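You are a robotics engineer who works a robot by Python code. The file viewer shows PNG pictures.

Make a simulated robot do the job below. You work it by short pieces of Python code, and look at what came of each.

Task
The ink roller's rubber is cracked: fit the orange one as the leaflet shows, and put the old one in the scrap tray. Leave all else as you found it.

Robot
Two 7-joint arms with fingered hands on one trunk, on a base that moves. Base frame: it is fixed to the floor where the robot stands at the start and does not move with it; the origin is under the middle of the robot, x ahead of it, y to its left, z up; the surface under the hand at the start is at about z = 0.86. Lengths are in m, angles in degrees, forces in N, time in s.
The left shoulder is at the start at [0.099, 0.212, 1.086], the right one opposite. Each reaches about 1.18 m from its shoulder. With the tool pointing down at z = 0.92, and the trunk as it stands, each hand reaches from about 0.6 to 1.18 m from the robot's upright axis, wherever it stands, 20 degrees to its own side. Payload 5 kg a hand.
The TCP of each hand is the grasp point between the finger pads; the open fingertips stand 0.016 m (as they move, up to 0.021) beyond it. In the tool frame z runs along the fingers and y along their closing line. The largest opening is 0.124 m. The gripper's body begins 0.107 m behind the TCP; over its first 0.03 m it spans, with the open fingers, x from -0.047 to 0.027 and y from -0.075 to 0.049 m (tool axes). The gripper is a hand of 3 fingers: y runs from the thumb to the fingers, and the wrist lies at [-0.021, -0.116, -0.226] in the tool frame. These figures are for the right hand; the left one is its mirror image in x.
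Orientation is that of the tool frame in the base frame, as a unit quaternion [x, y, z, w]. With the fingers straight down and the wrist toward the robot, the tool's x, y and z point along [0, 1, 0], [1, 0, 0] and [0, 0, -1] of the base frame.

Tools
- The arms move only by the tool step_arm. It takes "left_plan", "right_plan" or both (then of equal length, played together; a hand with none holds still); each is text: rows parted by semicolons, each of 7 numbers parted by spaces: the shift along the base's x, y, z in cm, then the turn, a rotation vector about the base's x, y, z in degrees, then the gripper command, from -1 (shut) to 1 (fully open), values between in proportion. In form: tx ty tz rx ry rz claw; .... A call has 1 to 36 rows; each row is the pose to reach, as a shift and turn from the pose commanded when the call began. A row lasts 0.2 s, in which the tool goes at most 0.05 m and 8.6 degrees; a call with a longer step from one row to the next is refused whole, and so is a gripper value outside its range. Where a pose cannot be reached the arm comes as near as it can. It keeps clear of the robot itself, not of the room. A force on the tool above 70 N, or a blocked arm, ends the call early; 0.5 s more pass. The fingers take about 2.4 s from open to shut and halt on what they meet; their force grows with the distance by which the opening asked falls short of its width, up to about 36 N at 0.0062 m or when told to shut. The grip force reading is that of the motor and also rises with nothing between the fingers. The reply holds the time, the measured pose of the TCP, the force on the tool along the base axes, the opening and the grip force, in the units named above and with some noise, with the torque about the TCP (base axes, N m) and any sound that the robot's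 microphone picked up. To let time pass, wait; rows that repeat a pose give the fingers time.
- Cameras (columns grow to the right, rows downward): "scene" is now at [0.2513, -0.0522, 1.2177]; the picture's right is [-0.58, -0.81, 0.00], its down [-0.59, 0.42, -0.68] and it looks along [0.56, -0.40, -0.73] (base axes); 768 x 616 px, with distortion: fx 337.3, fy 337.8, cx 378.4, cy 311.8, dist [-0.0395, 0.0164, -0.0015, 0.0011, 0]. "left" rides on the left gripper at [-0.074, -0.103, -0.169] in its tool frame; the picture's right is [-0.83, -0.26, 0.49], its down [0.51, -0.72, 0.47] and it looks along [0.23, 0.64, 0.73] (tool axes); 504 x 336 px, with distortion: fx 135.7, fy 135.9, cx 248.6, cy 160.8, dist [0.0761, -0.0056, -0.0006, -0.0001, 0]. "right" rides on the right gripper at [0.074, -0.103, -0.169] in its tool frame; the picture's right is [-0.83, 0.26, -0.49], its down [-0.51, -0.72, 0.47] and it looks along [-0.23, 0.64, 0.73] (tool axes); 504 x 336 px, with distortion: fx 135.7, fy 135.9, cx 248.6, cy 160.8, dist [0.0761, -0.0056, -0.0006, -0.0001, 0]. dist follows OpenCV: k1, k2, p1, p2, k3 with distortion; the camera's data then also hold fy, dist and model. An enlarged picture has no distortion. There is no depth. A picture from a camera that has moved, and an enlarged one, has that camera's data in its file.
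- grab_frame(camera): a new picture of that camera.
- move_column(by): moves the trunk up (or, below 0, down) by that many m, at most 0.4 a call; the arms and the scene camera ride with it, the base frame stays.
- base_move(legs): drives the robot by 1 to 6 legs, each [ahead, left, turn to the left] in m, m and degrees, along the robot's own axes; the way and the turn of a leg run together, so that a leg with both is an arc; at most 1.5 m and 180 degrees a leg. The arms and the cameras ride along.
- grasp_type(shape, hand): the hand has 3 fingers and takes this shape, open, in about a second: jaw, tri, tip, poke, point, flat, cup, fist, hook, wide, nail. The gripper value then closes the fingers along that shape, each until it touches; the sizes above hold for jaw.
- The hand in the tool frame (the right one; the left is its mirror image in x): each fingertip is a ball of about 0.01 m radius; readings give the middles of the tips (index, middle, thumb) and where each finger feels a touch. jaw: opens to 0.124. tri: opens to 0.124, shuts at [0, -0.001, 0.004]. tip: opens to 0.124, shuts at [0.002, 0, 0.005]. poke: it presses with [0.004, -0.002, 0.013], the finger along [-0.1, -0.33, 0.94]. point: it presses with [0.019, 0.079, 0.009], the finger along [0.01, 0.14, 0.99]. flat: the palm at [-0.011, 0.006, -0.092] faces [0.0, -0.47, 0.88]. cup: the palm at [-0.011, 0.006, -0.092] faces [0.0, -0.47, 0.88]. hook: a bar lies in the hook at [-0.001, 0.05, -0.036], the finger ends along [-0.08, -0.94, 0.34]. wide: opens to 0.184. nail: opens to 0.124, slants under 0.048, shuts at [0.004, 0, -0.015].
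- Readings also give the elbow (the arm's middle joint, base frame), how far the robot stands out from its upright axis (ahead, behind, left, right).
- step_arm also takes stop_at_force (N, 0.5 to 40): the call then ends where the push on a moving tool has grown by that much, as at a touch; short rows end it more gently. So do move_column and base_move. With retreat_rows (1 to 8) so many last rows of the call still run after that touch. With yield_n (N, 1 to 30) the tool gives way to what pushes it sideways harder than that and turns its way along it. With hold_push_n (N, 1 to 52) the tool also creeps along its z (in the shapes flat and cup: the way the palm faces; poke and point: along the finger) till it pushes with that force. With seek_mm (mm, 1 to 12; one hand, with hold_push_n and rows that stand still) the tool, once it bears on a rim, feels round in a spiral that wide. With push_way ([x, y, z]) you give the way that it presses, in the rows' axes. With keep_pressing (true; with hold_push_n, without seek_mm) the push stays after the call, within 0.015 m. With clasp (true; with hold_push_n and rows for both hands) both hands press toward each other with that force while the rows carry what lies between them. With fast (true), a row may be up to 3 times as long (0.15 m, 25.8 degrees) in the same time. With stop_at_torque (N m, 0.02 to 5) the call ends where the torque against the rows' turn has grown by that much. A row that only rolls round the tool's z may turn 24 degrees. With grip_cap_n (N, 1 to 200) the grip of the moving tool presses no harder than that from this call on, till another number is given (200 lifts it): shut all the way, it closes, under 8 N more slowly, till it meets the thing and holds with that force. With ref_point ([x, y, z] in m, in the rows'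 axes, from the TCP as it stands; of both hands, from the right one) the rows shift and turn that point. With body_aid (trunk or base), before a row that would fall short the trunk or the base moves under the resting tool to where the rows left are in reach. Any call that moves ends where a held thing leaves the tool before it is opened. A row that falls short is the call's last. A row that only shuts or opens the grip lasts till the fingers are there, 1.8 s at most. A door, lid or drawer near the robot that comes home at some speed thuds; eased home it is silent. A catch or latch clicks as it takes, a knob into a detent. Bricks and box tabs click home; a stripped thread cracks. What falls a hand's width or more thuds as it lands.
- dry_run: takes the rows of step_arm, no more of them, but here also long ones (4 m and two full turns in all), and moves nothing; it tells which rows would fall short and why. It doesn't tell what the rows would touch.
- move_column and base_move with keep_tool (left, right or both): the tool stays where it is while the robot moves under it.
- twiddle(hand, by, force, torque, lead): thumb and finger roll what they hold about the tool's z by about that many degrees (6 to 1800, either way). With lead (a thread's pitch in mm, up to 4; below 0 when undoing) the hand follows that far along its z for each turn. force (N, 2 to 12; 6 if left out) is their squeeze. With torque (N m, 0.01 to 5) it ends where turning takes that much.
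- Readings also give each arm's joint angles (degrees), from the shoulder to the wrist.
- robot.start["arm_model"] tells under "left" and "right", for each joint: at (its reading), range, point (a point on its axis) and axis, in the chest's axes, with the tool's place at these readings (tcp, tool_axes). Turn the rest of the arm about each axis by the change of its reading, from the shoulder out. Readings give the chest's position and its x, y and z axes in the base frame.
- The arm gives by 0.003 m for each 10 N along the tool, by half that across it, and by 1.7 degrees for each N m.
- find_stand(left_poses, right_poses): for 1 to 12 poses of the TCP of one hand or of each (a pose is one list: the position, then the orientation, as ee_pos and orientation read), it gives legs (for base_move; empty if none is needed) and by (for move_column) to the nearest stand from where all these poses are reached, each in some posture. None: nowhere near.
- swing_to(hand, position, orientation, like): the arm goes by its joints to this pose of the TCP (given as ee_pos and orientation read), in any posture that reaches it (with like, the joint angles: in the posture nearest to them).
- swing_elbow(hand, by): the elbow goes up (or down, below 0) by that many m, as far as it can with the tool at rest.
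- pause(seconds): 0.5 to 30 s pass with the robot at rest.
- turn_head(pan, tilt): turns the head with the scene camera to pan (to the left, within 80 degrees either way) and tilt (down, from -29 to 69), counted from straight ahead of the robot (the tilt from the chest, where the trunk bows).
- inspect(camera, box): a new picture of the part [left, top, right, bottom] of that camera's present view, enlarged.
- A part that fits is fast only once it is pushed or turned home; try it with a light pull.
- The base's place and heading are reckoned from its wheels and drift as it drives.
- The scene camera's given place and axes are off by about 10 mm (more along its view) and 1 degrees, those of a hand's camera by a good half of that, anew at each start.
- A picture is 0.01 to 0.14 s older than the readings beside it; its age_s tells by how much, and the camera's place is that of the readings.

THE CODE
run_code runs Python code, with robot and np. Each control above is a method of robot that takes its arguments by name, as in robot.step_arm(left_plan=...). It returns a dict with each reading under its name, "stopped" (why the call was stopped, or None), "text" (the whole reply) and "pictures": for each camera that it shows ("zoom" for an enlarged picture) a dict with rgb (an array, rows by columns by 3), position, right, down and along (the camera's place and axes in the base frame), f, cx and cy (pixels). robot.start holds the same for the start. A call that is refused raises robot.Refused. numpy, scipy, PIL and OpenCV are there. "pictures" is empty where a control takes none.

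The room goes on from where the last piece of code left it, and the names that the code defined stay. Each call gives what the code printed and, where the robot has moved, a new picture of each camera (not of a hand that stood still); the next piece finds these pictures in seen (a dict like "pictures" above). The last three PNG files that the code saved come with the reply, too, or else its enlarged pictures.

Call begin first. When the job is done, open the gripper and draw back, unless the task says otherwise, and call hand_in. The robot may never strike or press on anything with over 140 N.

Request:
begin()

```text
The code runs in /workdir/runs/start0.
t: 0.0
left_ee_pos: [0.7132, 0.0568, 1.2307]
left_orientation: [0.707, 0.707, 0.0, 0.0]
left_contact_force: [-0.3, 0.3, 0.1]
left_moment: [-0.03, -0.02, -0.02]
left_gripper_width: 0.1239
left_grasp_force: 0.2
left_shape: jaw
left_fingertips: [[-0.0085, 0.0721, 0.0044], [0.0161, 0.0713, 0.0055], [0.0001, -0.0718, 0.0023]]
left_joint angles: [135.8, 28.7, -53.7, 102.1, 69.2, -115.2, 61.0]
left_elbow: [0.524, 0.4144, 1.1816]
right_ee_pos: [0.6119, -0.5403, 1.2331]
right_orientation: [0.707, 0.707, 0.0, 0.0]
right_contact_force: [0.2, -1.0, 0.7]
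right_moment: [0.01, -0.01, 0.0]
right_gripper_width: 0.1241
right_grasp_force: 0.1
right_shape: jaw
right_fingertips: [[0.0097, 0.07, 0.005], [-0.0158, 0.0702, 0.0054], [-0.0001, -0.0721, 0.0024]]
right_joint angles: [41.7, 108.4, 25.6, 99.9, 104.3, -80.4, 17.6]
right_elbow: [0.1147, -0.6599, 1.2528]
trunk travel left (down, up): [-0.275, 0.288]
robot x, y, heading: [0.0037, -0.0063, 0.0]
stands out: [0.808, 0.297, 0.508, 0.746]
chest position: [0.0838, -0.0003, 1.098]
chest axes: [[0.8074, 0.0, -0.59], [0.0, 1.0, 0.0], [0.59, 0.0, 0.8074]]
head pan, tilt: [-35.4, 46.9]
at 0 s; pictures: scene, right, left
```

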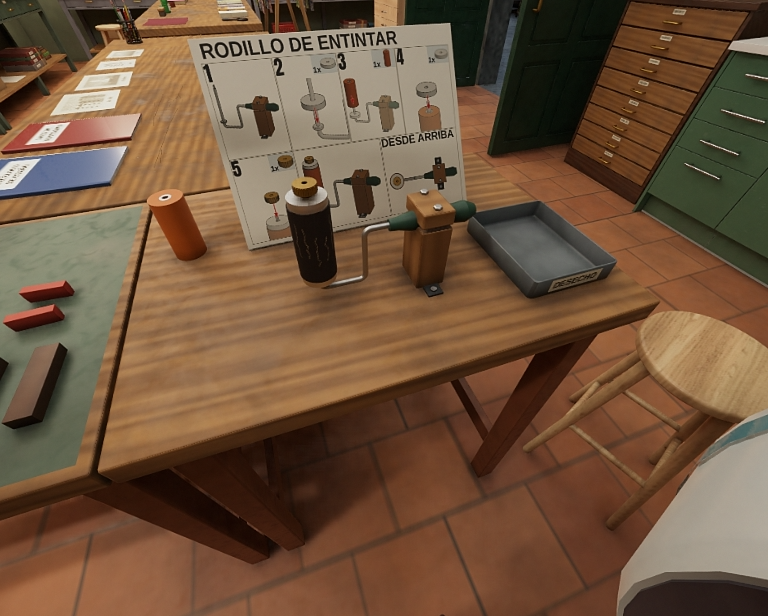

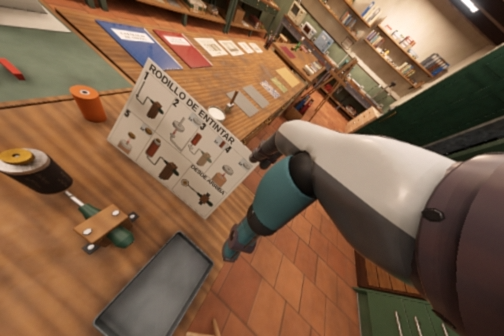

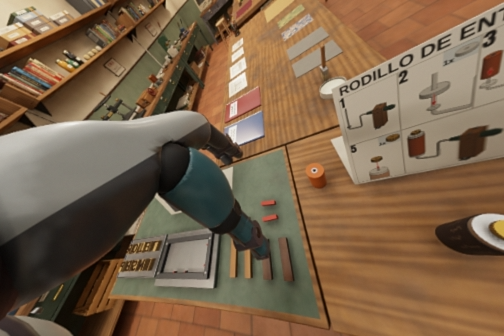

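```python
from PIL import Image
import cv2, json
def save(p,name):
    Image.fromarray(p['rgb']).save(name)
print(robot.start.keys())
for i,b in enumerate([[185,20,335,140],[320,20,470,140],[215,135,375,265]]):
    r=robot.inspect(camera='scene',box=b)
    save(r['pictures']['zoom'],f'z{i}.png')
    print(r['pictures']['zoom']['rgb'].shape)
print(r['text'])
print({k:v for k,v in robot.start['pictures']['scene'].items() if k!='rgb'})
```

```text
dict_keys(['stopped', 'text', 't', 'left_ee_pos', 'left_orientation', 'left_contact_force', 'left_moment', 'left_gripper_width', 'left_grasp_force', 'left_shape', 'left_fingertips', 'left_joint angles', 'left_elbow', 'right_ee_pos', 'right_orientation', 'right_contact_force', 'right_moment', 'right_gripper_width', 'right_grasp_force', 'right_shape', 'right_fingertips', 'right_joint angles', 'right_elbow', 'trunk travel left (down, up)', 'robot x, y, heading', 'stands out', 'chest position', 'chest axes', 'head pan, tilt', 'pictures', 'arm_model'])
(614, 768, 3)
(614, 768, 3)
(614, 768, 3)
4.64 times; it has an f, cx and cy of its own
{'position': array([ 0.2513, -0.0522,  1.2177]), 'right': array([-0.5795, -0.815 ,  0.    ]), 'down': array([-0.5946,  0.4228, -0.6838]), 'along': array([ 0.5573, -0.3963, -0.7296]), 'f': 337.3, 'cx': 378.4, 'cy': 311.8, 'fy': 337.8, 'dist': array([-0.0395,  0.0164, -0.0015,  0.0011,  0.    ]), 'model': 'radial', 'age_s': 0.034}
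at 0 s; pictures: z0.png, z1.png, z2.png
```

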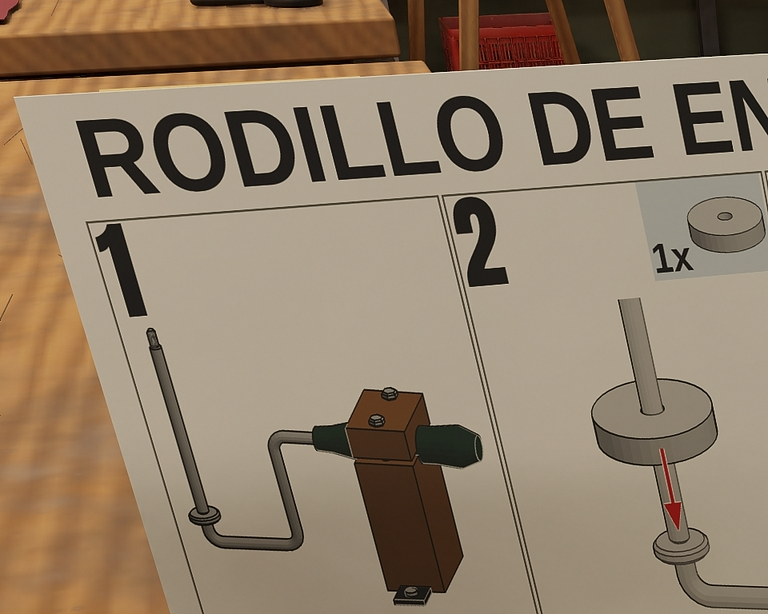

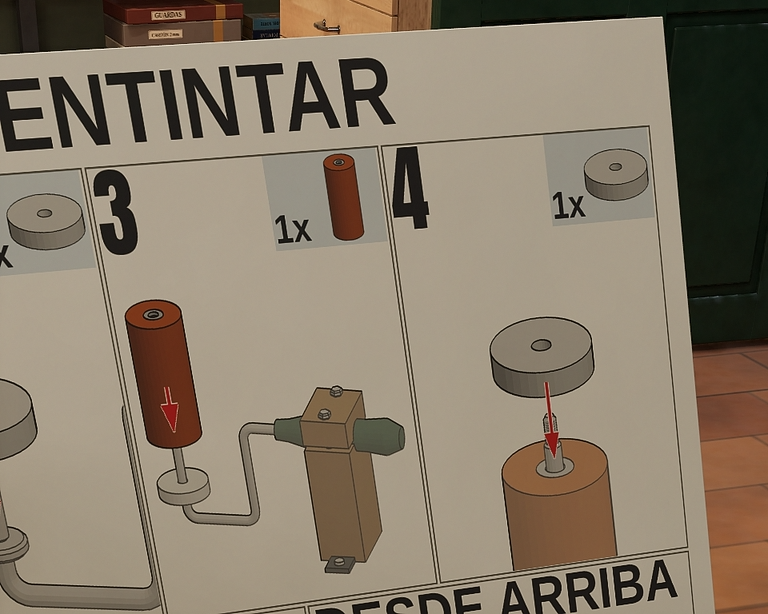

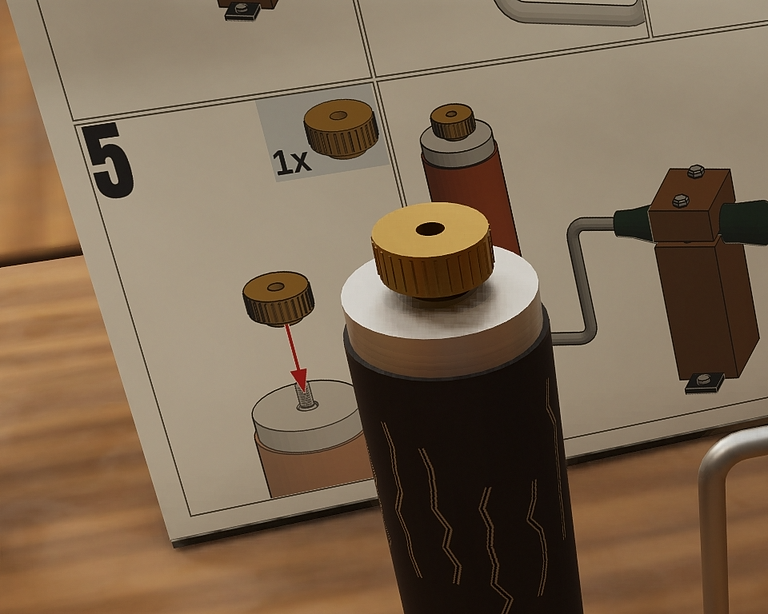

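```python
for i,b in enumerate([[255,170,405,300],[130,175,235,270],[330,125,490,260]]):
    r=robot.inspect(camera='scene',box=b)
    save(r['pictures']['zoom'],f'z{i}.png')
print(json.dumps(robot.start['arm_model'],default=lambda o:o.tolist()))
```

```text
{"left": {"at": [135.79, 28.69, -53.67, 102.12, 69.21, -115.17, 61.02], "range": [[-66.0, 170.0], [-23.0, 147.0], [-147.0, 147.0], [2.0, 144.0], [-164.0, 164.0], [-115.0, 115.0], [-172.0, 172.0]], "point": [[0.02, 0.1279, 0.0], [0.02, 0.2117, 0.0], [0.1078, 0.2806, 0.0902], [0.3071, 0.416, 0.3256], [0.2878, 0.3156, 0.4296], [0.2037, 0.0778, 0.5926], [0.2564, 0.0778, 0.5767]], "axis": [[0.0, -1.0, 0.0], [-0.7168, 0.0, 0.6973], [-0.6117, -0.48, -0.6288], [0.7757, -0.5197, -0.3579], [0.28, 0.7918, -0.5428], [-0.2534, -0.4844, -0.8373], [-0.9571, 0.0, 0.2897]], "slides": [false, false, false, false, false, false, false], "tcp": [0.4303, 0.0565, 0.4789], "tool_axes": [[0.0, 1.0, 0.0], [0.8074, 0.0, 0.5901], [0.5901, 0.0, -0.8074]]}, "right": {"at": [41.69, 108.37, 25.59, 99.94, 104.29, -80.44, 17.61], "range": [[-66.0, 170.0], [-23.0, 147.0], [-147.0, 147.0], [2.0, 144.0], [-164.0, 164.0], [-115.0, 115.0], [-172.0, 172.0]], "point": [[0.02, -0.128, 0.0], [0.02, -0.2117, 0.0], [-0.0101, -0.3479, 0.0338], [-0.0659, -0.6609, 0.1451], [-0.0099, -0.6515, 0.2794], [0.1195, -0.5621, 0.5352], [0.1722, -0.5621, 0.5193]], "axis": [[0.0, -1.0, 0.0], [-0.7467, 0.0, -0.6652], [-0.2096, -0.9491, 0.2353], [-0.8919, 0.2842, 0.3519], [0.431, 0.2978, 0.8518], [0.0871, -0.9533, 0.2893], [0.9572, -0.0004, -0.2893]], "slides": [false, false, false, false, false, false, false], "tcp": [0.3461, -0.5408, 0.4215], "tool_axes": [[0.0005, 1.0, 0.0003], [0.8071, -0.0005, 0.5904], [0.5904, 0.0, -0.8071]]}}
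at 0 s; pictures: z0.png, z1.png, z2.png
```

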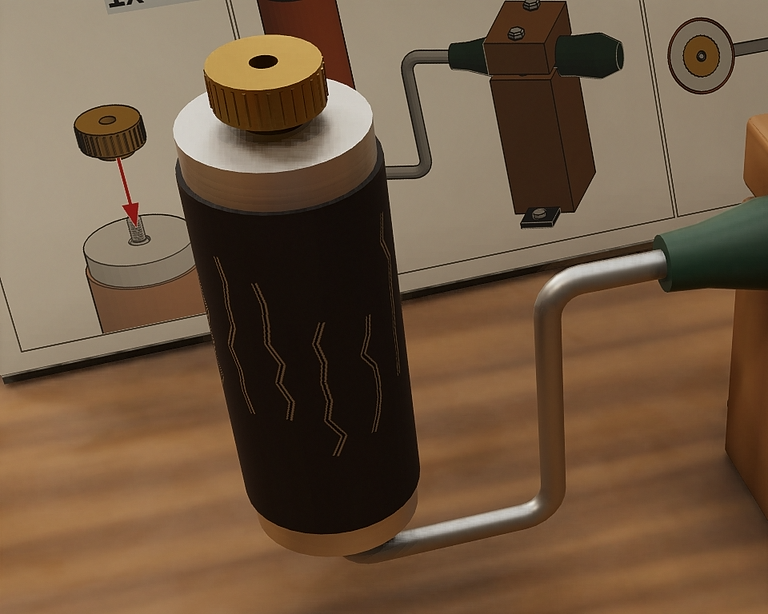

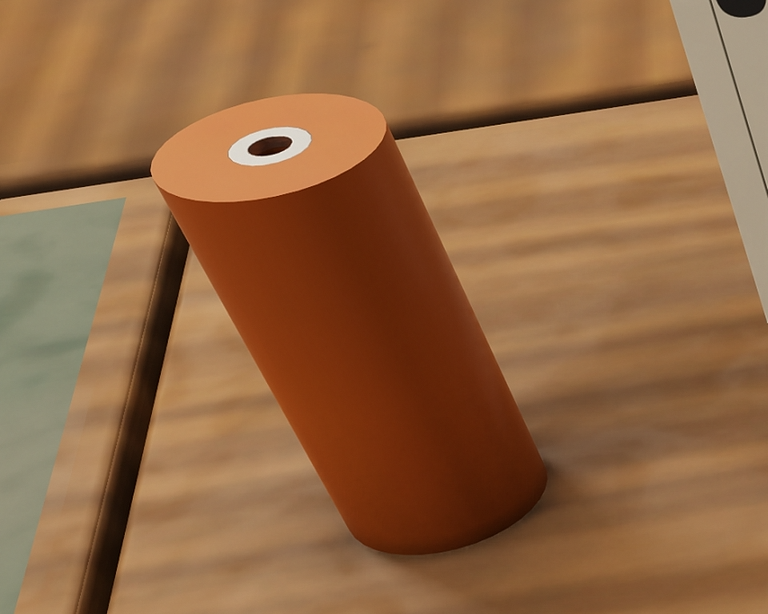

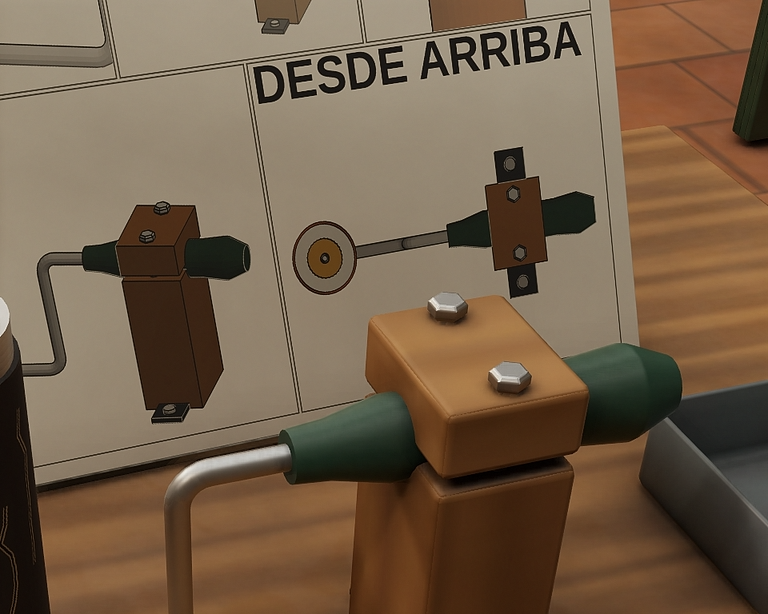

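```python
from scipy.spatial.transform import Rotation as R
def ray(p,u,v):
    if p.get('dist') is not None and np.any(np.array(p['dist'])!=0):
        K=np.array([[p['f'],0,p['cx']],[0,p.get('fy',p['f']),p['cy']],[0,0,1]])
        x,y=cv2.undistortPointsIter(np.array([[[u,v]]],float),K,np.array(p['dist']),None,None,(3,100,1e-9))[0,0]
    else:
        x=(u-p['cx'])/p['f'];y=(v-p['cy'])/p.get('fy',p['f'])
    d=np.array(p['along'])+x*np.array(p['right'])+y*np.array(p['down'])
    return np.array(p['position']),d/np.linalg.norm(d)
def onz(p,u,v,z):
    o,d=ray(p,u,v);return o+d*(z-o[2])/d[2]
def proj(p,X):
    X=np.array(X)-p['position'];x=X@p['right']/(X@p['along']);y=X@p['down']/(X@p['along'])
    if p.get('dist') is not None:
        k1,k2,p1,p2,k3=p['dist'];r2=x*x+y*y;s=1+k1*r2+k2*r2**2+k3*r2**3
        x,y=x*s+2*p1*x*y+p2*(r2+2*x*x),y*s+p1*(r2+2*y*y)+2*p2*x*y
    return np.array([p['f']*x+p['cx'],p.get('fy',p['f'])*y+p['cy']])
def tri(*rs):
    A=np.zeros((3,3));b=np.zeros(3)
    for o,d in rs:
        M=np.eye(3)-np.outer(d,d);A+=M;b+=M@o
    X=np.linalg.solve(A,b)
    return X,[round(float(np.linalg.norm((np.eye(3)-np.outer(d,d))@(X-o))),4) for o,d in rs]
def zoom(cam,box,name):
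    p=robot.inspect(camera=cam,box=[int(round(b)) for b in box])['pictures']['zoom'];save(p,name);return p
np.set_printoptions(precision=4,suppress=True)
S0=robot.start['pictures']
a=zoom('right',[0,125,120,205],'z0.png')
b=zoom('left',[420,190,504,280],'z1.png')
c=zoom('left',[280,150,360,203],'z2.png')
print({k:v for k,v in a.items() if k!='rgb'},a['rgb'].shape,b['rgb'].shape)
print(tri(ray(S0['scene'],304.5,182.5),ray(S0['right'],15,156)))
print(tri(ray(S0['scene'],165,197),ray(S0['right'],84,91),ray(S0['left'],315,170)))
for uv in [(190,252),(100,472),(658,305),(540,203),(616,262),(531,297),(470,228),(433,290),(250,249),(465,215),(148,205)]:
    print(uv,onz(S0['scene'],*uv,0.86))
```

```text
{'position': array([ 0.5069, -0.4674,  1.4021]), 'right': array([ 0.2612, -0.8307,  0.4917]), 'down': array([-0.7215, -0.5063, -0.4722]), 'along': array([ 0.6413, -0.2314, -0.7316]), 'f': 598.4, 'cx': 992.4, 'cy': 148.1, 'age_s': 0.027} (332, 504, 3) (332, 504, 3)
(array([ 0.5813, -0.1989,  1.0399]), [0.0114, 0.0114])
(array([ 0.8071, -0.0712,  0.9666]), [0.0136, 0.0148, 0.0071])
(190, 252) [ 0.8353 -0.0584  0.86  ]
(100, 472) [0.5064 0.1166 0.86  ]
(658, 305) [ 0.2913 -0.5974  0.86  ]
(540, 203) [ 0.5827 -0.7058  0.86  ]
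(616, 262) [ 0.3834 -0.6454  0.86  ]
(531, 297) [ 0.4147 -0.4539  0.86  ]
(470, 228) [ 0.6013 -0.5148  0.86  ]
(433, 290) [ 0.5132 -0.3421  0.86  ]
(250, 249) [ 0.7807 -0.1489  0.86  ]
(465, 215) [ 0.6398 -0.5407  0.86  ]
(148, 205) [ 1.0591 -0.0273  0.86  ]
at 0 s; pictures: z0.png, z1.png, z2.png
```

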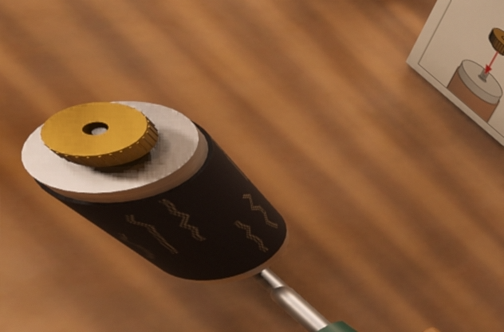

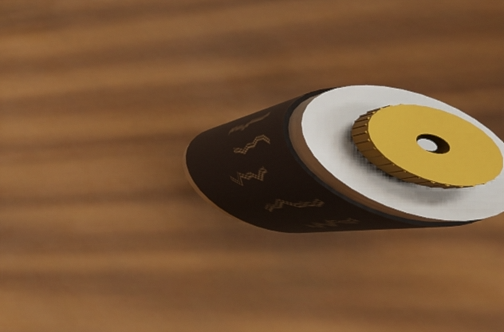

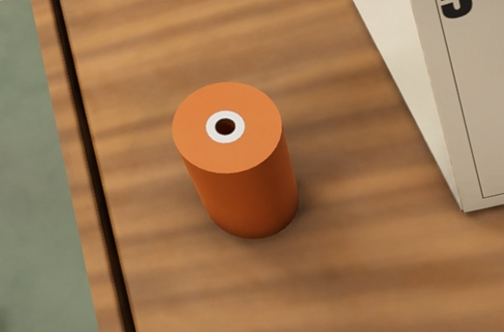

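```python
s=zoom('scene',[255,170,405,300],'s0.png'); s1=zoom('scene',[130,175,235,270],'s1.png')
rs=ray(s,263,61);rr=ray(a,96,128);rl=ray(b,432,143)
print(tri(rs,rr),tri(rs,rl),tri(rr,rl),tri(rs,rr,rl))
print(tri(ray(s1,270,146),ray(c,225,126)))
d=zoom('right',[50,70,130,123],'z2.png')
X=tri(rs,rr,rl)[0]
print('nut dia',np.linalg.norm(onz(s,205,68,X[2])-onz(s,322,58,X[2])))
print('washer dia',np.linalg.norm(onz(s,174,132,X[2]-.018)-onz(s,373,116,X[2]-.018)))
```

```text
(array([ 0.5826, -0.1988,  1.0395]), [0.0112, 0.0112]) (array([ 0.5886, -0.1972,  1.0483]), [0.0061, 0.0061]) (array([ 0.5814, -0.209 ,  1.0365]), [0.0056, 0.0056]) (array([ 0.5846, -0.2022,  1.0414]), [0.0119, 0.0116, 0.0055])
(array([ 0.8086, -0.0666,  0.976 ]), [0.0062, 0.0062])
nut dia 0.027637825349047414
washer dia 0.049048113606608
at 0 s; pictures: s0.png, s1.png, z2.png
```

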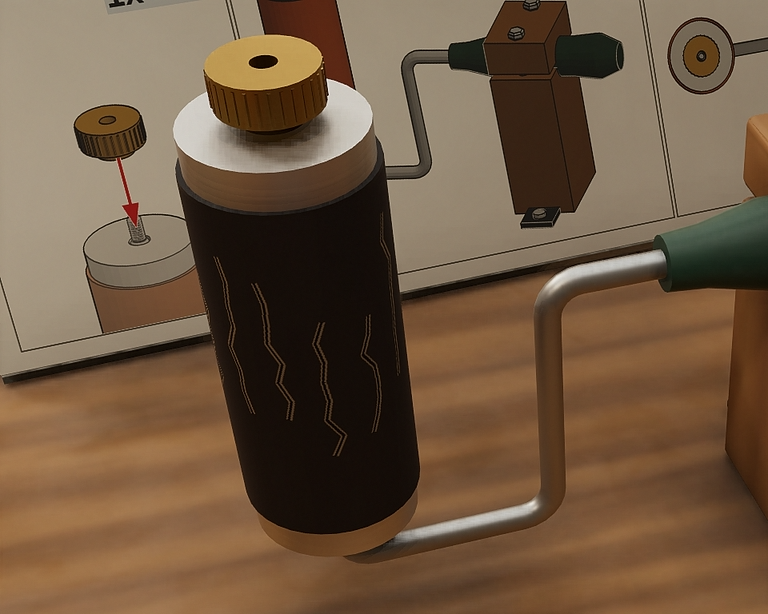

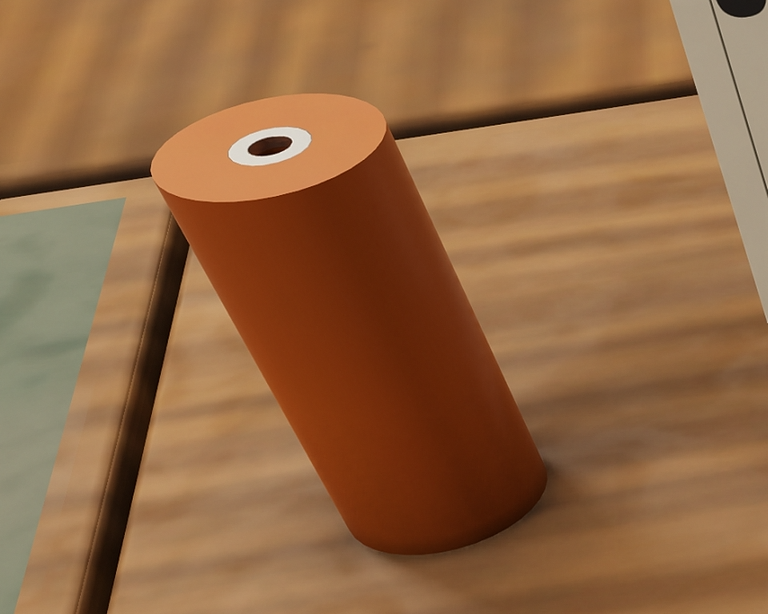

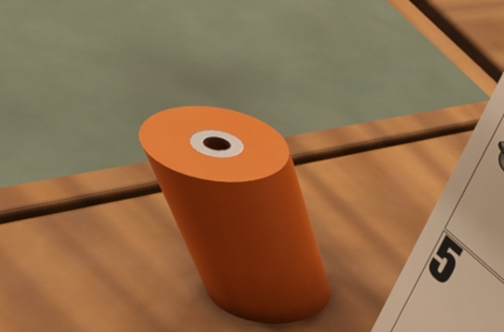

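```python
Q0=R.from_matrix(np.array([[0,1,0],[1,0,0],[0,0,-1]]).T)
def qyaw(y): return R.from_euler('z',y,degrees=True)*Q0
def pose(p,yaw): return list(map(float,p))+list(map(float,qyaw(yaw).as_quat()))
last=robot.start
def row(h,p,q,g=1,st=None):
    st=st or last
    d=(np.array(p)-st[h+'_ee_pos'])*100
    rv=(q*R.from_quat(st[h+'_orientation']).inv()).as_rotvec(degrees=True)
    return ' '.join(f'{x:.3f}' for x in [*d,*rv,g])
for h in ['right','left']:
  for yaw in ([-20,0,20,40] if h=='right' else [0,-20,-40,-60]):
    pts=[(0.585,-0.2,1.2),(0.585,-0.2,1.03),(0.585,-0.2,0.98),(0.585,-0.2,1.15),(0.81,-0.065,1.15),(0.81,-0.065,0.95),(0.6,-0.05,0.95),(0.6,-0.05,0.87)]
    if h=='right': pts+=[(0.6,-0.05,1.2),(0.49,-0.58,1.2),(0.49,-0.58,0.95)]
    try:
        r=robot.dry_run(**{h+'_plan':';'.join(row(h,p,qyaw(yaw)) for p in pts)})
        print(h,yaw,r['text'])
    except Exception as e: print(h,yaw,e)
```

```text
right -20 right hand would fall short: row 5, 6 (row 5: joint 2 at its end (1 is at the shoulder); short by 0.028 m and 0.0 degrees; another posture of the arm reaches the last pose; with body_aid the robot looks for a place from which the rows are in reach)
right fingertips at the last pose, as now bent (base frame): [[0.559, -0.596, 0.947], [0.55, -0.62, 0.946], [0.421, -0.556, 0.949]]
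right 0 every row is in reach
right fingertips at the last pose, as now bent (base frame): [[0.56, -0.572, 0.947], [0.56, -0.597, 0.946], [0.417, -0.58, 0.949]]
right 20 every row is in reach
right fingertips at the last pose, as now bent (base frame): [[0.553, -0.548, 0.947], [0.561, -0.571, 0.946], [0.421, -0.605, 0.949]]
right 40 every row is in reach
right fingertips at the last pose, as now bent (base frame): [[0.538, -0.528, 0.947], [0.554, -0.547, 0.946], [0.434, -0.627, 0.949]]
left 0 every row is in reach
left fingertips at the last pose, as now bent (base frame): [[0.671, -0.059, 0.866], [0.671, -0.034, 0.865], [0.528, -0.05, 0.868]]
left -20 every row is in reach
left fingertips at the last pose, as now bent (base frame): [[0.663, -0.083, 0.866], [0.672, -0.06, 0.865], [0.532, -0.026, 0.868]]
left -40 every row is in reach
left fingertips at the last pose, as now bent (base frame): [[0.648, -0.103, 0.866], [0.664, -0.084, 0.865], [0.544, -0.004, 0.868]]
left -60 every row is in reach
left fingertips at the last pose, as now bent (base frame): [[0.627, -0.116, 0.866], [0.649, -0.104, 0.865], [0.564, 0.012, 0.868]]
at 0 s; pictures: scene
```

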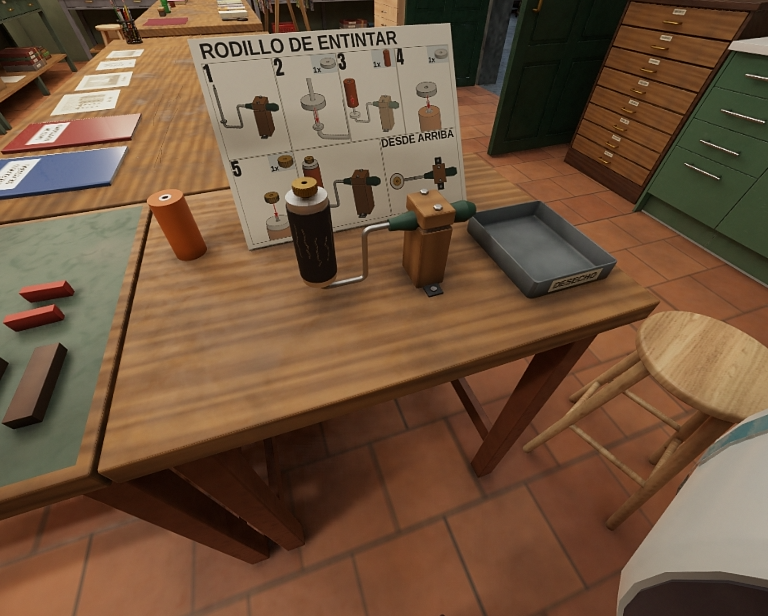

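```python
print('leaflet TL',tri(ray(S0['scene'],188,39),ray(S0['right'],150,58),ray(S0['left'],332,95)))
print('leaflet TR',tri(ray(S0['scene'],451,23),ray(S0['right'],261,160)))
print('leaflet BL',tri(ray(S0['scene'],250,249),ray(S0['right'],107,142),ray(S0['left'],355,184)))
print('clamp bolts',tri(ray(S0['scene'],438,207),ray(S0['right'],88,248)),tri(ray(S0['scene'],424,192),ray(S0['right'],114,214)))
G={'left':1.0,'right':1.0}
def upd(r):
    global last
    last=r;return r
def P(h): return np.array(last[h+'_ee_pos'])
def Qq(h): return R.from_quat(last[h+'_orientation'])
def show(r=None,hs=('right',)):
    r=r or last
    print('t',r['t'],'stopped',r['stopped'])
    for h in hs:
        e=(R.from_quat(r[h+'_orientation'])*Q0.inv()).as_rotvec(degrees=True)
        print(' ',h,'p',np.array(r[h+'_ee_pos']),'rv',np.round(e,2),'F',r[h+'_contact_force'],'M',r[h+'_moment'],'w',r[h+'_gripper_width'],'gf',r[h+'_grasp_force'])
    for k in r:
        if 'touch' in k or 'sound' in k or 'heard' in k: print(' ',k,r[k])
def plan(h,p,q=None,g=None,step=0.03,astep=6,hold=1):
    p0=P(h);q0=Qq(h)
    d=np.array(p)-p0
    rv=np.zeros(3) if q is None else (q*q0.inv()).as_rotvec(degrees=True)
    n=int(max(1,np.ceil(np.linalg.norm(d)/step),np.ceil(np.linalg.norm(rv)/astep)))
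    if g is not None: G[h]=g
    rows=[[*(d*100*i/n),*(rv*i/n),G[h]] for i in range(1,n+1)]
    rows+=[rows[-1]]*hold
    return rows
def txt(rows): return ';'.join(' '.join(f'{x:.4f}' for x in r) for r in rows)
def move(h,p,q=None,g=None,step=0.03,astep=6,hold=1,**kw):
    rows=plan(h,p,q,g,step,astep,hold)
    r=upd(robot.step_arm(**{h+'_plan':txt(rows)},**kw))
    if r['stopped']: print('STOP',r['stopped'])
    return r
def rel(h,d,g=None,step=0.03,hold=1,**kw): return move(h,P(h)+np.array(d),None,g,step,6,hold,**kw)
r=move('right',(0.56,-0.33,1.235),qyaw(0));print(r['text'])
for i in range(3):
    r=upd(robot.pause(seconds=0.5));show(r,('right','left'))
```

```text
leaflet TL (array([ 0.8914, -0.1874,  1.1272]), [0.0158, 0.0153, 0.0017])
leaflet TR (array([ 0.7724, -0.5805,  1.1395]), [0.0081, 0.0081])
leaflet BL (array([ 0.7488, -0.1545,  0.8686]), [0.0148, 0.0203, 0.0087])
clamp bolts (array([ 0.5081, -0.3549,  0.9934]), [0.0228, 0.0228]) (array([ 0.5551, -0.355 ,  0.9959]), [0.0102, 0.0102])
t: 2.3
left_ee_pos: [0.7131, 0.0562, 1.2301]
left_orientation: [0.707, 0.707, 0.0, 0.0]
left_contact_force: [-0.6, -0.5, 0.0]
left_moment: [0.04, -0.03, 0.02]
left_gripper_width: 0.1239
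left_grasp_force: 0.0
left_shape: jaw
left_fingertips: [[-0.0085, 0.0721, 0.0044], [0.0161, 0.0713, 0.0055], [0.0001, -0.0718, 0.0023]]
left_joint angles: [135.8, 28.7, -53.7, 102.1, 69.2, -115.2, 61.0]
left_elbow: [0.524, 0.4144, 1.1816]
right_ee_pos: [0.5595, -0.3302, 1.234]
right_orientation: [0.707, 0.707, 0.0, 0.0]
right_contact_force: [-0.4, -0.6, -0.3]
right_moment: [0.01, 0.02, -0.01]
right_gripper_width: 0.1241
right_grasp_force: 0.0
right_shape: jaw
right_fingertips: [[0.0097, 0.07, 0.005], [-0.0158, 0.0702, 0.0054], [-0.0001, -0.0721, 0.0024]]
right_joint angles: [40.8, 119.9, 31.5, 119.4, 110.0, -74.4, 42.7]
right_elbow: [0.1071, -0.6188, 1.3393]
right joints allow a turn about the tool's z of: [110.0, -150.0]
trunk travel left (down, up): [-0.275, 0.288]
robot x, y, heading: [0.0037, -0.0064, 0.0]
stands out: [0.809, 0.297, 0.507, 0.714]
chest position: [0.084, -0.0008, 1.098]
chest axes: [[0.8073, 0.0002, -0.5902], [0.0001, 1.0, 0.0004], [0.5902, -0.0004, 0.8073]]
head pan, tilt: [-35.4, 46.9]
t 2.8 stopped None
  right p [ 0.5594 -0.3298  1.2343] rv [0. 0. 0.] F [-0.8, 0.7, 1.8] M [0.0, 0.0, -0.01] w 0.1241 gf 0.2
  left p [0.7129 0.0567 1.2302] rv [0. 0. 0.] F [0.0, -0.3, 0.4] M [0.02, 0.0, 0.01] w 0.1239 gf 0.0
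t 3.3 stopped None
  right p [ 0.5594 -0.3297  1.2344] rv [0. 0. 0.] F [0.5, 0.3, -0.1] M [-0.02, 0.02, 0.01] w 0.1241 gf 0.1
  left p [0.7128 0.0564 1.2314] rv [0. 0. 0.] F [0.6, -0.5, 0.1] M [0.01, 0.03, -0.03] w 0.1239 gf 0.1
t 3.8 stopped None
  right p [ 0.5593 -0.3297  1.2344] rv [0. 0. 0.] F [-0.4, 0.1, 0.2] M [-0.06, -0.01, 0.01] w 0.1241 gf 0.0
  left p [0.7128 0.0564 1.2314] rv [0. 0. 0.] F [0.3, 1.0, -0.3] M [0.05, -0.03, 0.02] w 0.1239 gf 0.0
at 4 s; pictures: scene, right
```

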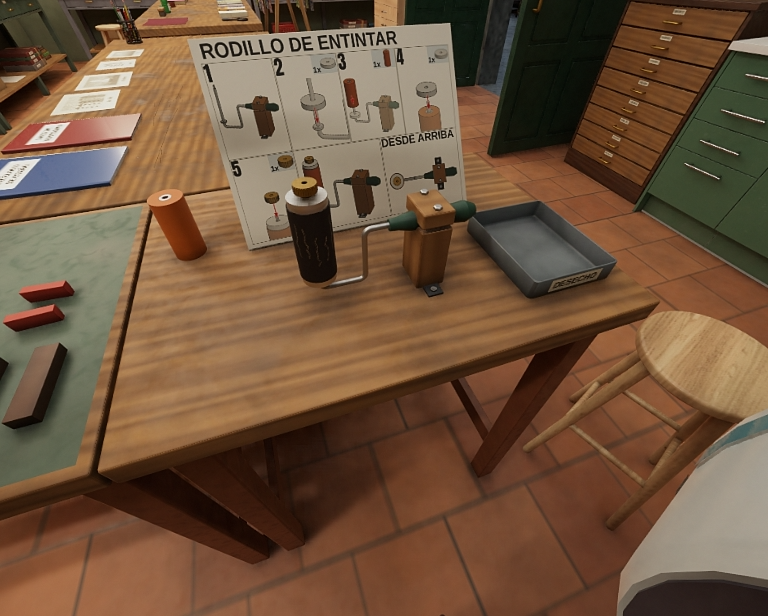

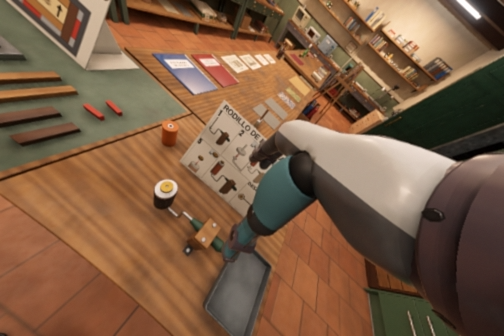

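```python
def det_nut(p):
    hsv=cv2.cvtColor(p['rgb'],cv2.COLOR_RGB2HSV).astype(int)
    m=((hsv[...,0]>=17)&(hsv[...,0]<=32)&(hsv[...,1]>110)&(hsv[...,2]>110)).astype(np.uint8)
    cs,hi=cv2.findContours(m,cv2.RETR_CCOMP,cv2.CHAIN_APPROX_NONE)
    if not cs: return None
    k=max([i for i in range(len(cs)) if hi[0][i][3]<0],key=lambda i:cv2.contourArea(cs[i]))
    ch=[cs[i] for i in range(len(cs)) if hi[0][i][3]==k and len(cs[i])>8]
    if not ch: return None
    return cv2.fitEllipse(max(ch,key=cv2.contourArea))
def det_or(p):
    hsv=cv2.cvtColor(p['rgb'],cv2.COLOR_RGB2HSV).astype(int)
    m=((hsv[...,0]>=5)&(hsv[...,0]<=17)&(hsv[...,1]>100)&(hsv[...,2]>150)).astype(np.uint8)
    cs,hi=cv2.findContours(m,cv2.RETR_CCOMP,cv2.CHAIN_APPROX_NONE)
    best=None
    for i in range(len(cs)):
        if hi[0][i][3]>=0 and len(cs[i])>20:
            mm=np.zeros(m.shape,np.uint8);cv2.drawContours(mm,[cs[i]],-1,1,-1)
            w=((hsv[...,1]<70)&(hsv[...,2]>140)&(mm>0)).sum()
            if w>0.35*mm.sum() and (best is None or w>best[0]): best=(w,cs[i])
    return None if best is None else cv2.fitEllipse(best[1])
SZ={'scene':(768,616),'left':(504,336),'right':(504,336)}
def look(cam,X,name=None,w=None,full=None):
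    full=full or robot.grab_frame(camera=cam)['pictures'][cam]
    u,v=proj(full,X);W,H=SZ[cam];w=w or W/6;h=w*H/W
    if not(0<u<W and 0<v<H): return None
    l=min(max(u-w/2,0),W-w);t=min(max(v-h/2,0),H-h)
    p=robot.inspect(camera=cam,box=[int(round(x)) for x in (l,t,l+w,t+h)])['pictures']['zoom']
    if name: save(p,name)
    return p
LM={'nut':np.array([0.585,-0.202,1.041]),'or':np.array([0.808,-0.068,0.972]),'clamp':np.array([0.535,-0.355,0.995])}
V=[]
def view(cam):
    full=robot.grab_frame(camera=cam)['pictures'][cam]
    v={'cam':cam,'full':full,'st':last}
    for k in LM: v[k]=look(cam,LM[k],full=full)
    V.append(v);return v
def sheet(vs,name,keys=('nut','or','clamp'),sc=0.66):
    rows=[]
    for v in vs:
        ims=[]
        for k in keys:
            if v[k] is None: ims.append(np.zeros((222,333,3),np.uint8));continue
            im=v[k]['rgb'].copy()
            e={'nut':det_nut,'or':det_or}.get(k,lambda p:None)(v[k])
            if e: cv2.ellipse(im,e,(0,255,0),1)
            ims.append(cv2.resize(im,(333,222),interpolation=cv2.INTER_AREA))
        rows.append(np.hstack(ims))
    Image.fromarray(np.vstack(rows)).save(name)
upd(robot.grasp_type(shape='tip',hand='right'));print(last['right_fingertips'])
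view('right');view('left');view('scene')
for p,y in [((0.56,-0.28,1.15),-25),((0.52,-0.22,1.13),0),((0.585,-0.20,1.12),30)]:
    move('right',p,qyaw(y),hold=2);upd(robot.pause(seconds=0.5));show();view('right')
sheet(V,'sheet.png')
```

```text
[[0.0008, 0.0709, 0.0029], [-0.0133, -0.0038, -0.0543], [-0.0001, -0.0721, 0.0024]]
t 7.2 stopped None
  right p [ 0.5594 -0.2803  1.1518] rv [  0.     0.   -24.91] F [0.1, -0.5, 0.4] M [0.0, -0.02, -0.01] w 0.1161 gf 0.1
t 9.2 stopped None
  right p [ 0.5212 -0.2217  1.1305] rv [-0.32 -0.16 -0.32] F [-0.2, 0.3, -0.1] M [-0.03, 0.02, 0.0] w 0.1161 gf 0.0
t 11.7 stopped None
  right p [ 0.5843 -0.2002  1.1185] rv [ 0.33  0.16 30.  ] F [0.0, -0.3, -0.2] M [-0.01, -0.02, -0.01] w 0.1161 gf 0.1
at 12 s; pictures: scene, right, sheet.png
```

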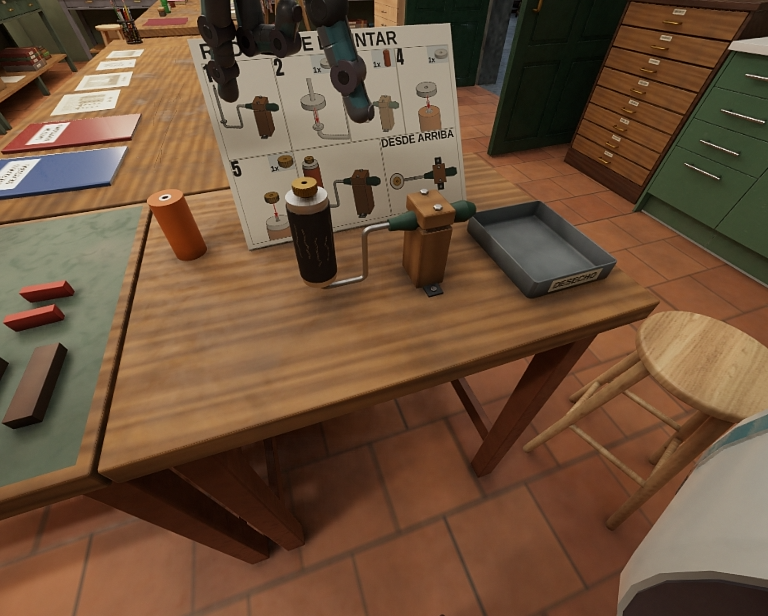

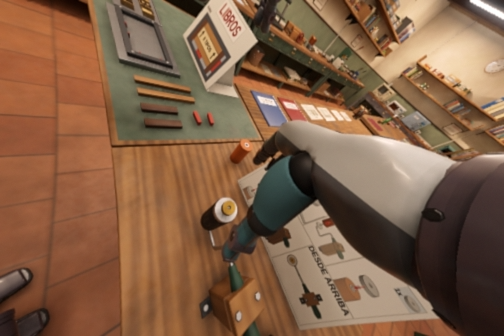

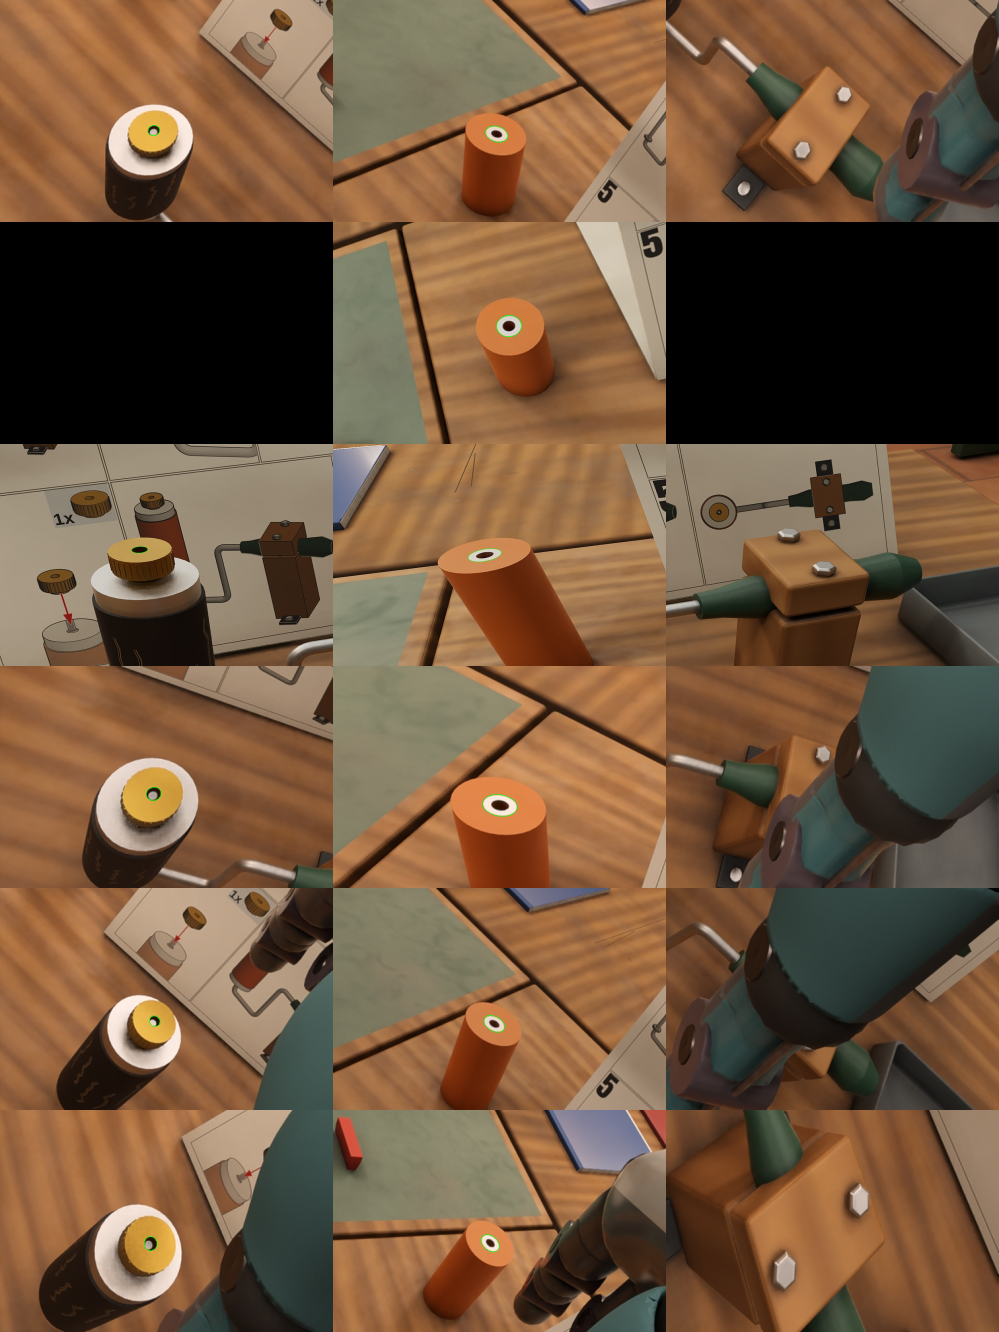

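```python
def qt(y,rx,ry): return R.from_rotvec([rx,ry,0],degrees=True)*qyaw(y)
tests=[((0.62,-0.22,1.16),qyaw(50)),((0.60,-0.22,1.16),qt(20,22,0)),((0.58,-0.24,1.14),qt(10,0,-25)),((0.60,-0.24,1.16),qt(10,0,18)),((0.58,-0.27,1.16),qt(0,-15,0))]
print(robot.dry_run(right_plan=';'.join(row('right',p,q) for p,q in tests))['text'])
```

```text
every row is in reach
right fingertips at the last pose, as now bent (base frame): [[0.651, -0.269, 1.158], [0.576, -0.267, 1.218], [0.508, -0.269, 1.159]]
at 14 s; pictures: scene
```

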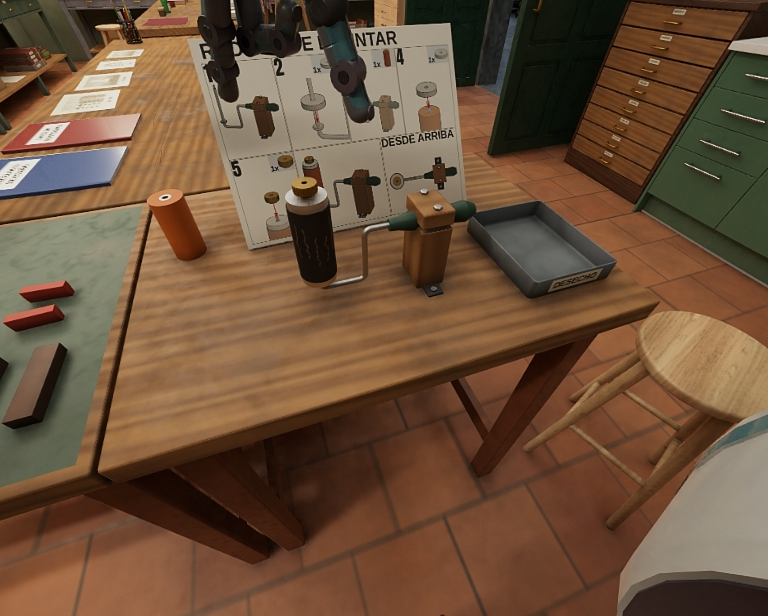

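```python
n0=len(V)
for p,q in tests:
    move('right',p,q,hold=2);upd(robot.pause(seconds=0.5));show();view('right')
sheet(V[n0:],'sheet.png')
from scipy.optimize import least_squares
def camR(p): return np.array([p['right'],p['down'],p['along']]).T
CAL={'right':np.zeros(6),'left':np.zeros(6),'scene':np.zeros(6)}
def fix(p,cam,c=None):
    c=CAL[cam] if c is None else c
    M=camR(p);U,_,Vt=np.linalg.svd(M);M=U@Vt
    M2=M@R.from_rotvec(c[3:]).as_matrix()
    q=dict(p);q['position']=np.array(p['position'])+M@c[:3];q['right'],q['down'],q['along']=M2.T
    return q
OBS=[]
def addobs(vs):
    for v in vs:
        for k,f in (('nut',det_nut),('or',det_or)):
            if v[k] is not None:
                e=f(v[k])
                if e: OBS.append((v['cam'],k,v[k],np.array(e[0])))
addobs(V)
def solve(cams,keys,obs):
    def unpack(x):
        return {c:x[6*i:6*i+6] for i,c in enumerate(cams)},{k:x[6*len(cams)+3*i:6*len(cams)+3*i+3] for i,k in enumerate(keys)}
    def res(x):
        C,L=unpack(x);out=[]
        for cam,k,p,uv in obs:
            if cam not in C or k not in L: continue
            q=fix(p,cam,C[cam]);dist=(L[k]-q['position'])@q['along']
            out+=list((proj(q,L[k])-uv)/p['f']*dist/0.0005)
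        for c in cams: out+=list(C[c][:3]/0.008)+list(C[c][3:]/0.015)
        return np.array(out)
    x0=np.concatenate([CAL[c] for c in cams]+[LM[k] for k in keys])
    s=least_squares(res,x0,x_scale=0.01)
    cov=np.linalg.inv(s.jac.T@s.jac)
    C,L=unpack(s.x);Cs,Ls=unpack(np.sqrt(np.diag(cov)))
    print(C,L,'\nsd',Cs,Ls,'\nres mm',np.round(s.fun[:-6*len(cams)]*0.5,1))
    return C,L
C,L=solve(['right'],['nut','or'],OBS)
```

```text
t 17.7 stopped None
  right p [ 0.6183 -0.2198  1.1609] rv [-0.08 -0.08 50.12] F [-0.4, 0.0, -1.2] M [-0.02, 0.01, 0.01] w 0.1161 gf 0.0
t 20.4 stopped None
  right p [ 0.6014 -0.2191  1.1588] rv [21.81 -3.61 20.  ] F [0.6, 0.5, -0.2] M [0.02, 0.02, 0.0] w 0.1161 gf 0.0
t 22.6 stopped None
  right p [ 0.5798 -0.2391  1.1414] rv [ -2.21 -25.11  10.06] F [0.2, 0.4, 0.3] M [0.02, -0.01, 0.01] w 0.1161 gf 0.1
t 25.4 stopped None
  right p [ 0.6002 -0.24    1.1597] rv [ 1.3  17.92  9.61] F [-0.6, -1.0, 0.3] M [-0.02, -0.02, 0.02] w 0.1161 gf 0.0
t 27.8 stopped None
  right p [ 0.579  -0.2693  1.1597] rv [-14.54   0.08   0.08] F [0.5, -0.2, 0.0] M [-0.03, -0.02, 0.0] w 0.1161 gf 0.1
{'right': array([ 0.0057, -0.0025, -0.0001,  0.0192, -0.0013,  0.0053])} {'nut': array([ 0.5859, -0.2028,  1.0351]), 'or': array([ 0.8117, -0.0716,  0.9594])} 
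sd {'right': array([0.0009, 0.0012, 0.0007, 0.0029, 0.0022, 0.0015])} {'nut': array([0.0005, 0.0004, 0.0009]), 'or': array([0.0011, 0.0008, 0.0011])} 
res mm [ 0.2  0.5  0.1  0.5 -0.6  0.7 -0.3  0.8 -0.2 -0.6 -0.2 -1.   0.5 -0.5
  0.2 -0.6 -0.8  0.7 -0.8  0.2 -0.5 -0.6 -0.3 -0.5 -0.4  0.1 -0.5  0.2
  1.   0.4  1.5  0.6  0.6 -0.5  0.5 -0.6]
at 28 s; pictures: scene, right, sheet.png
```

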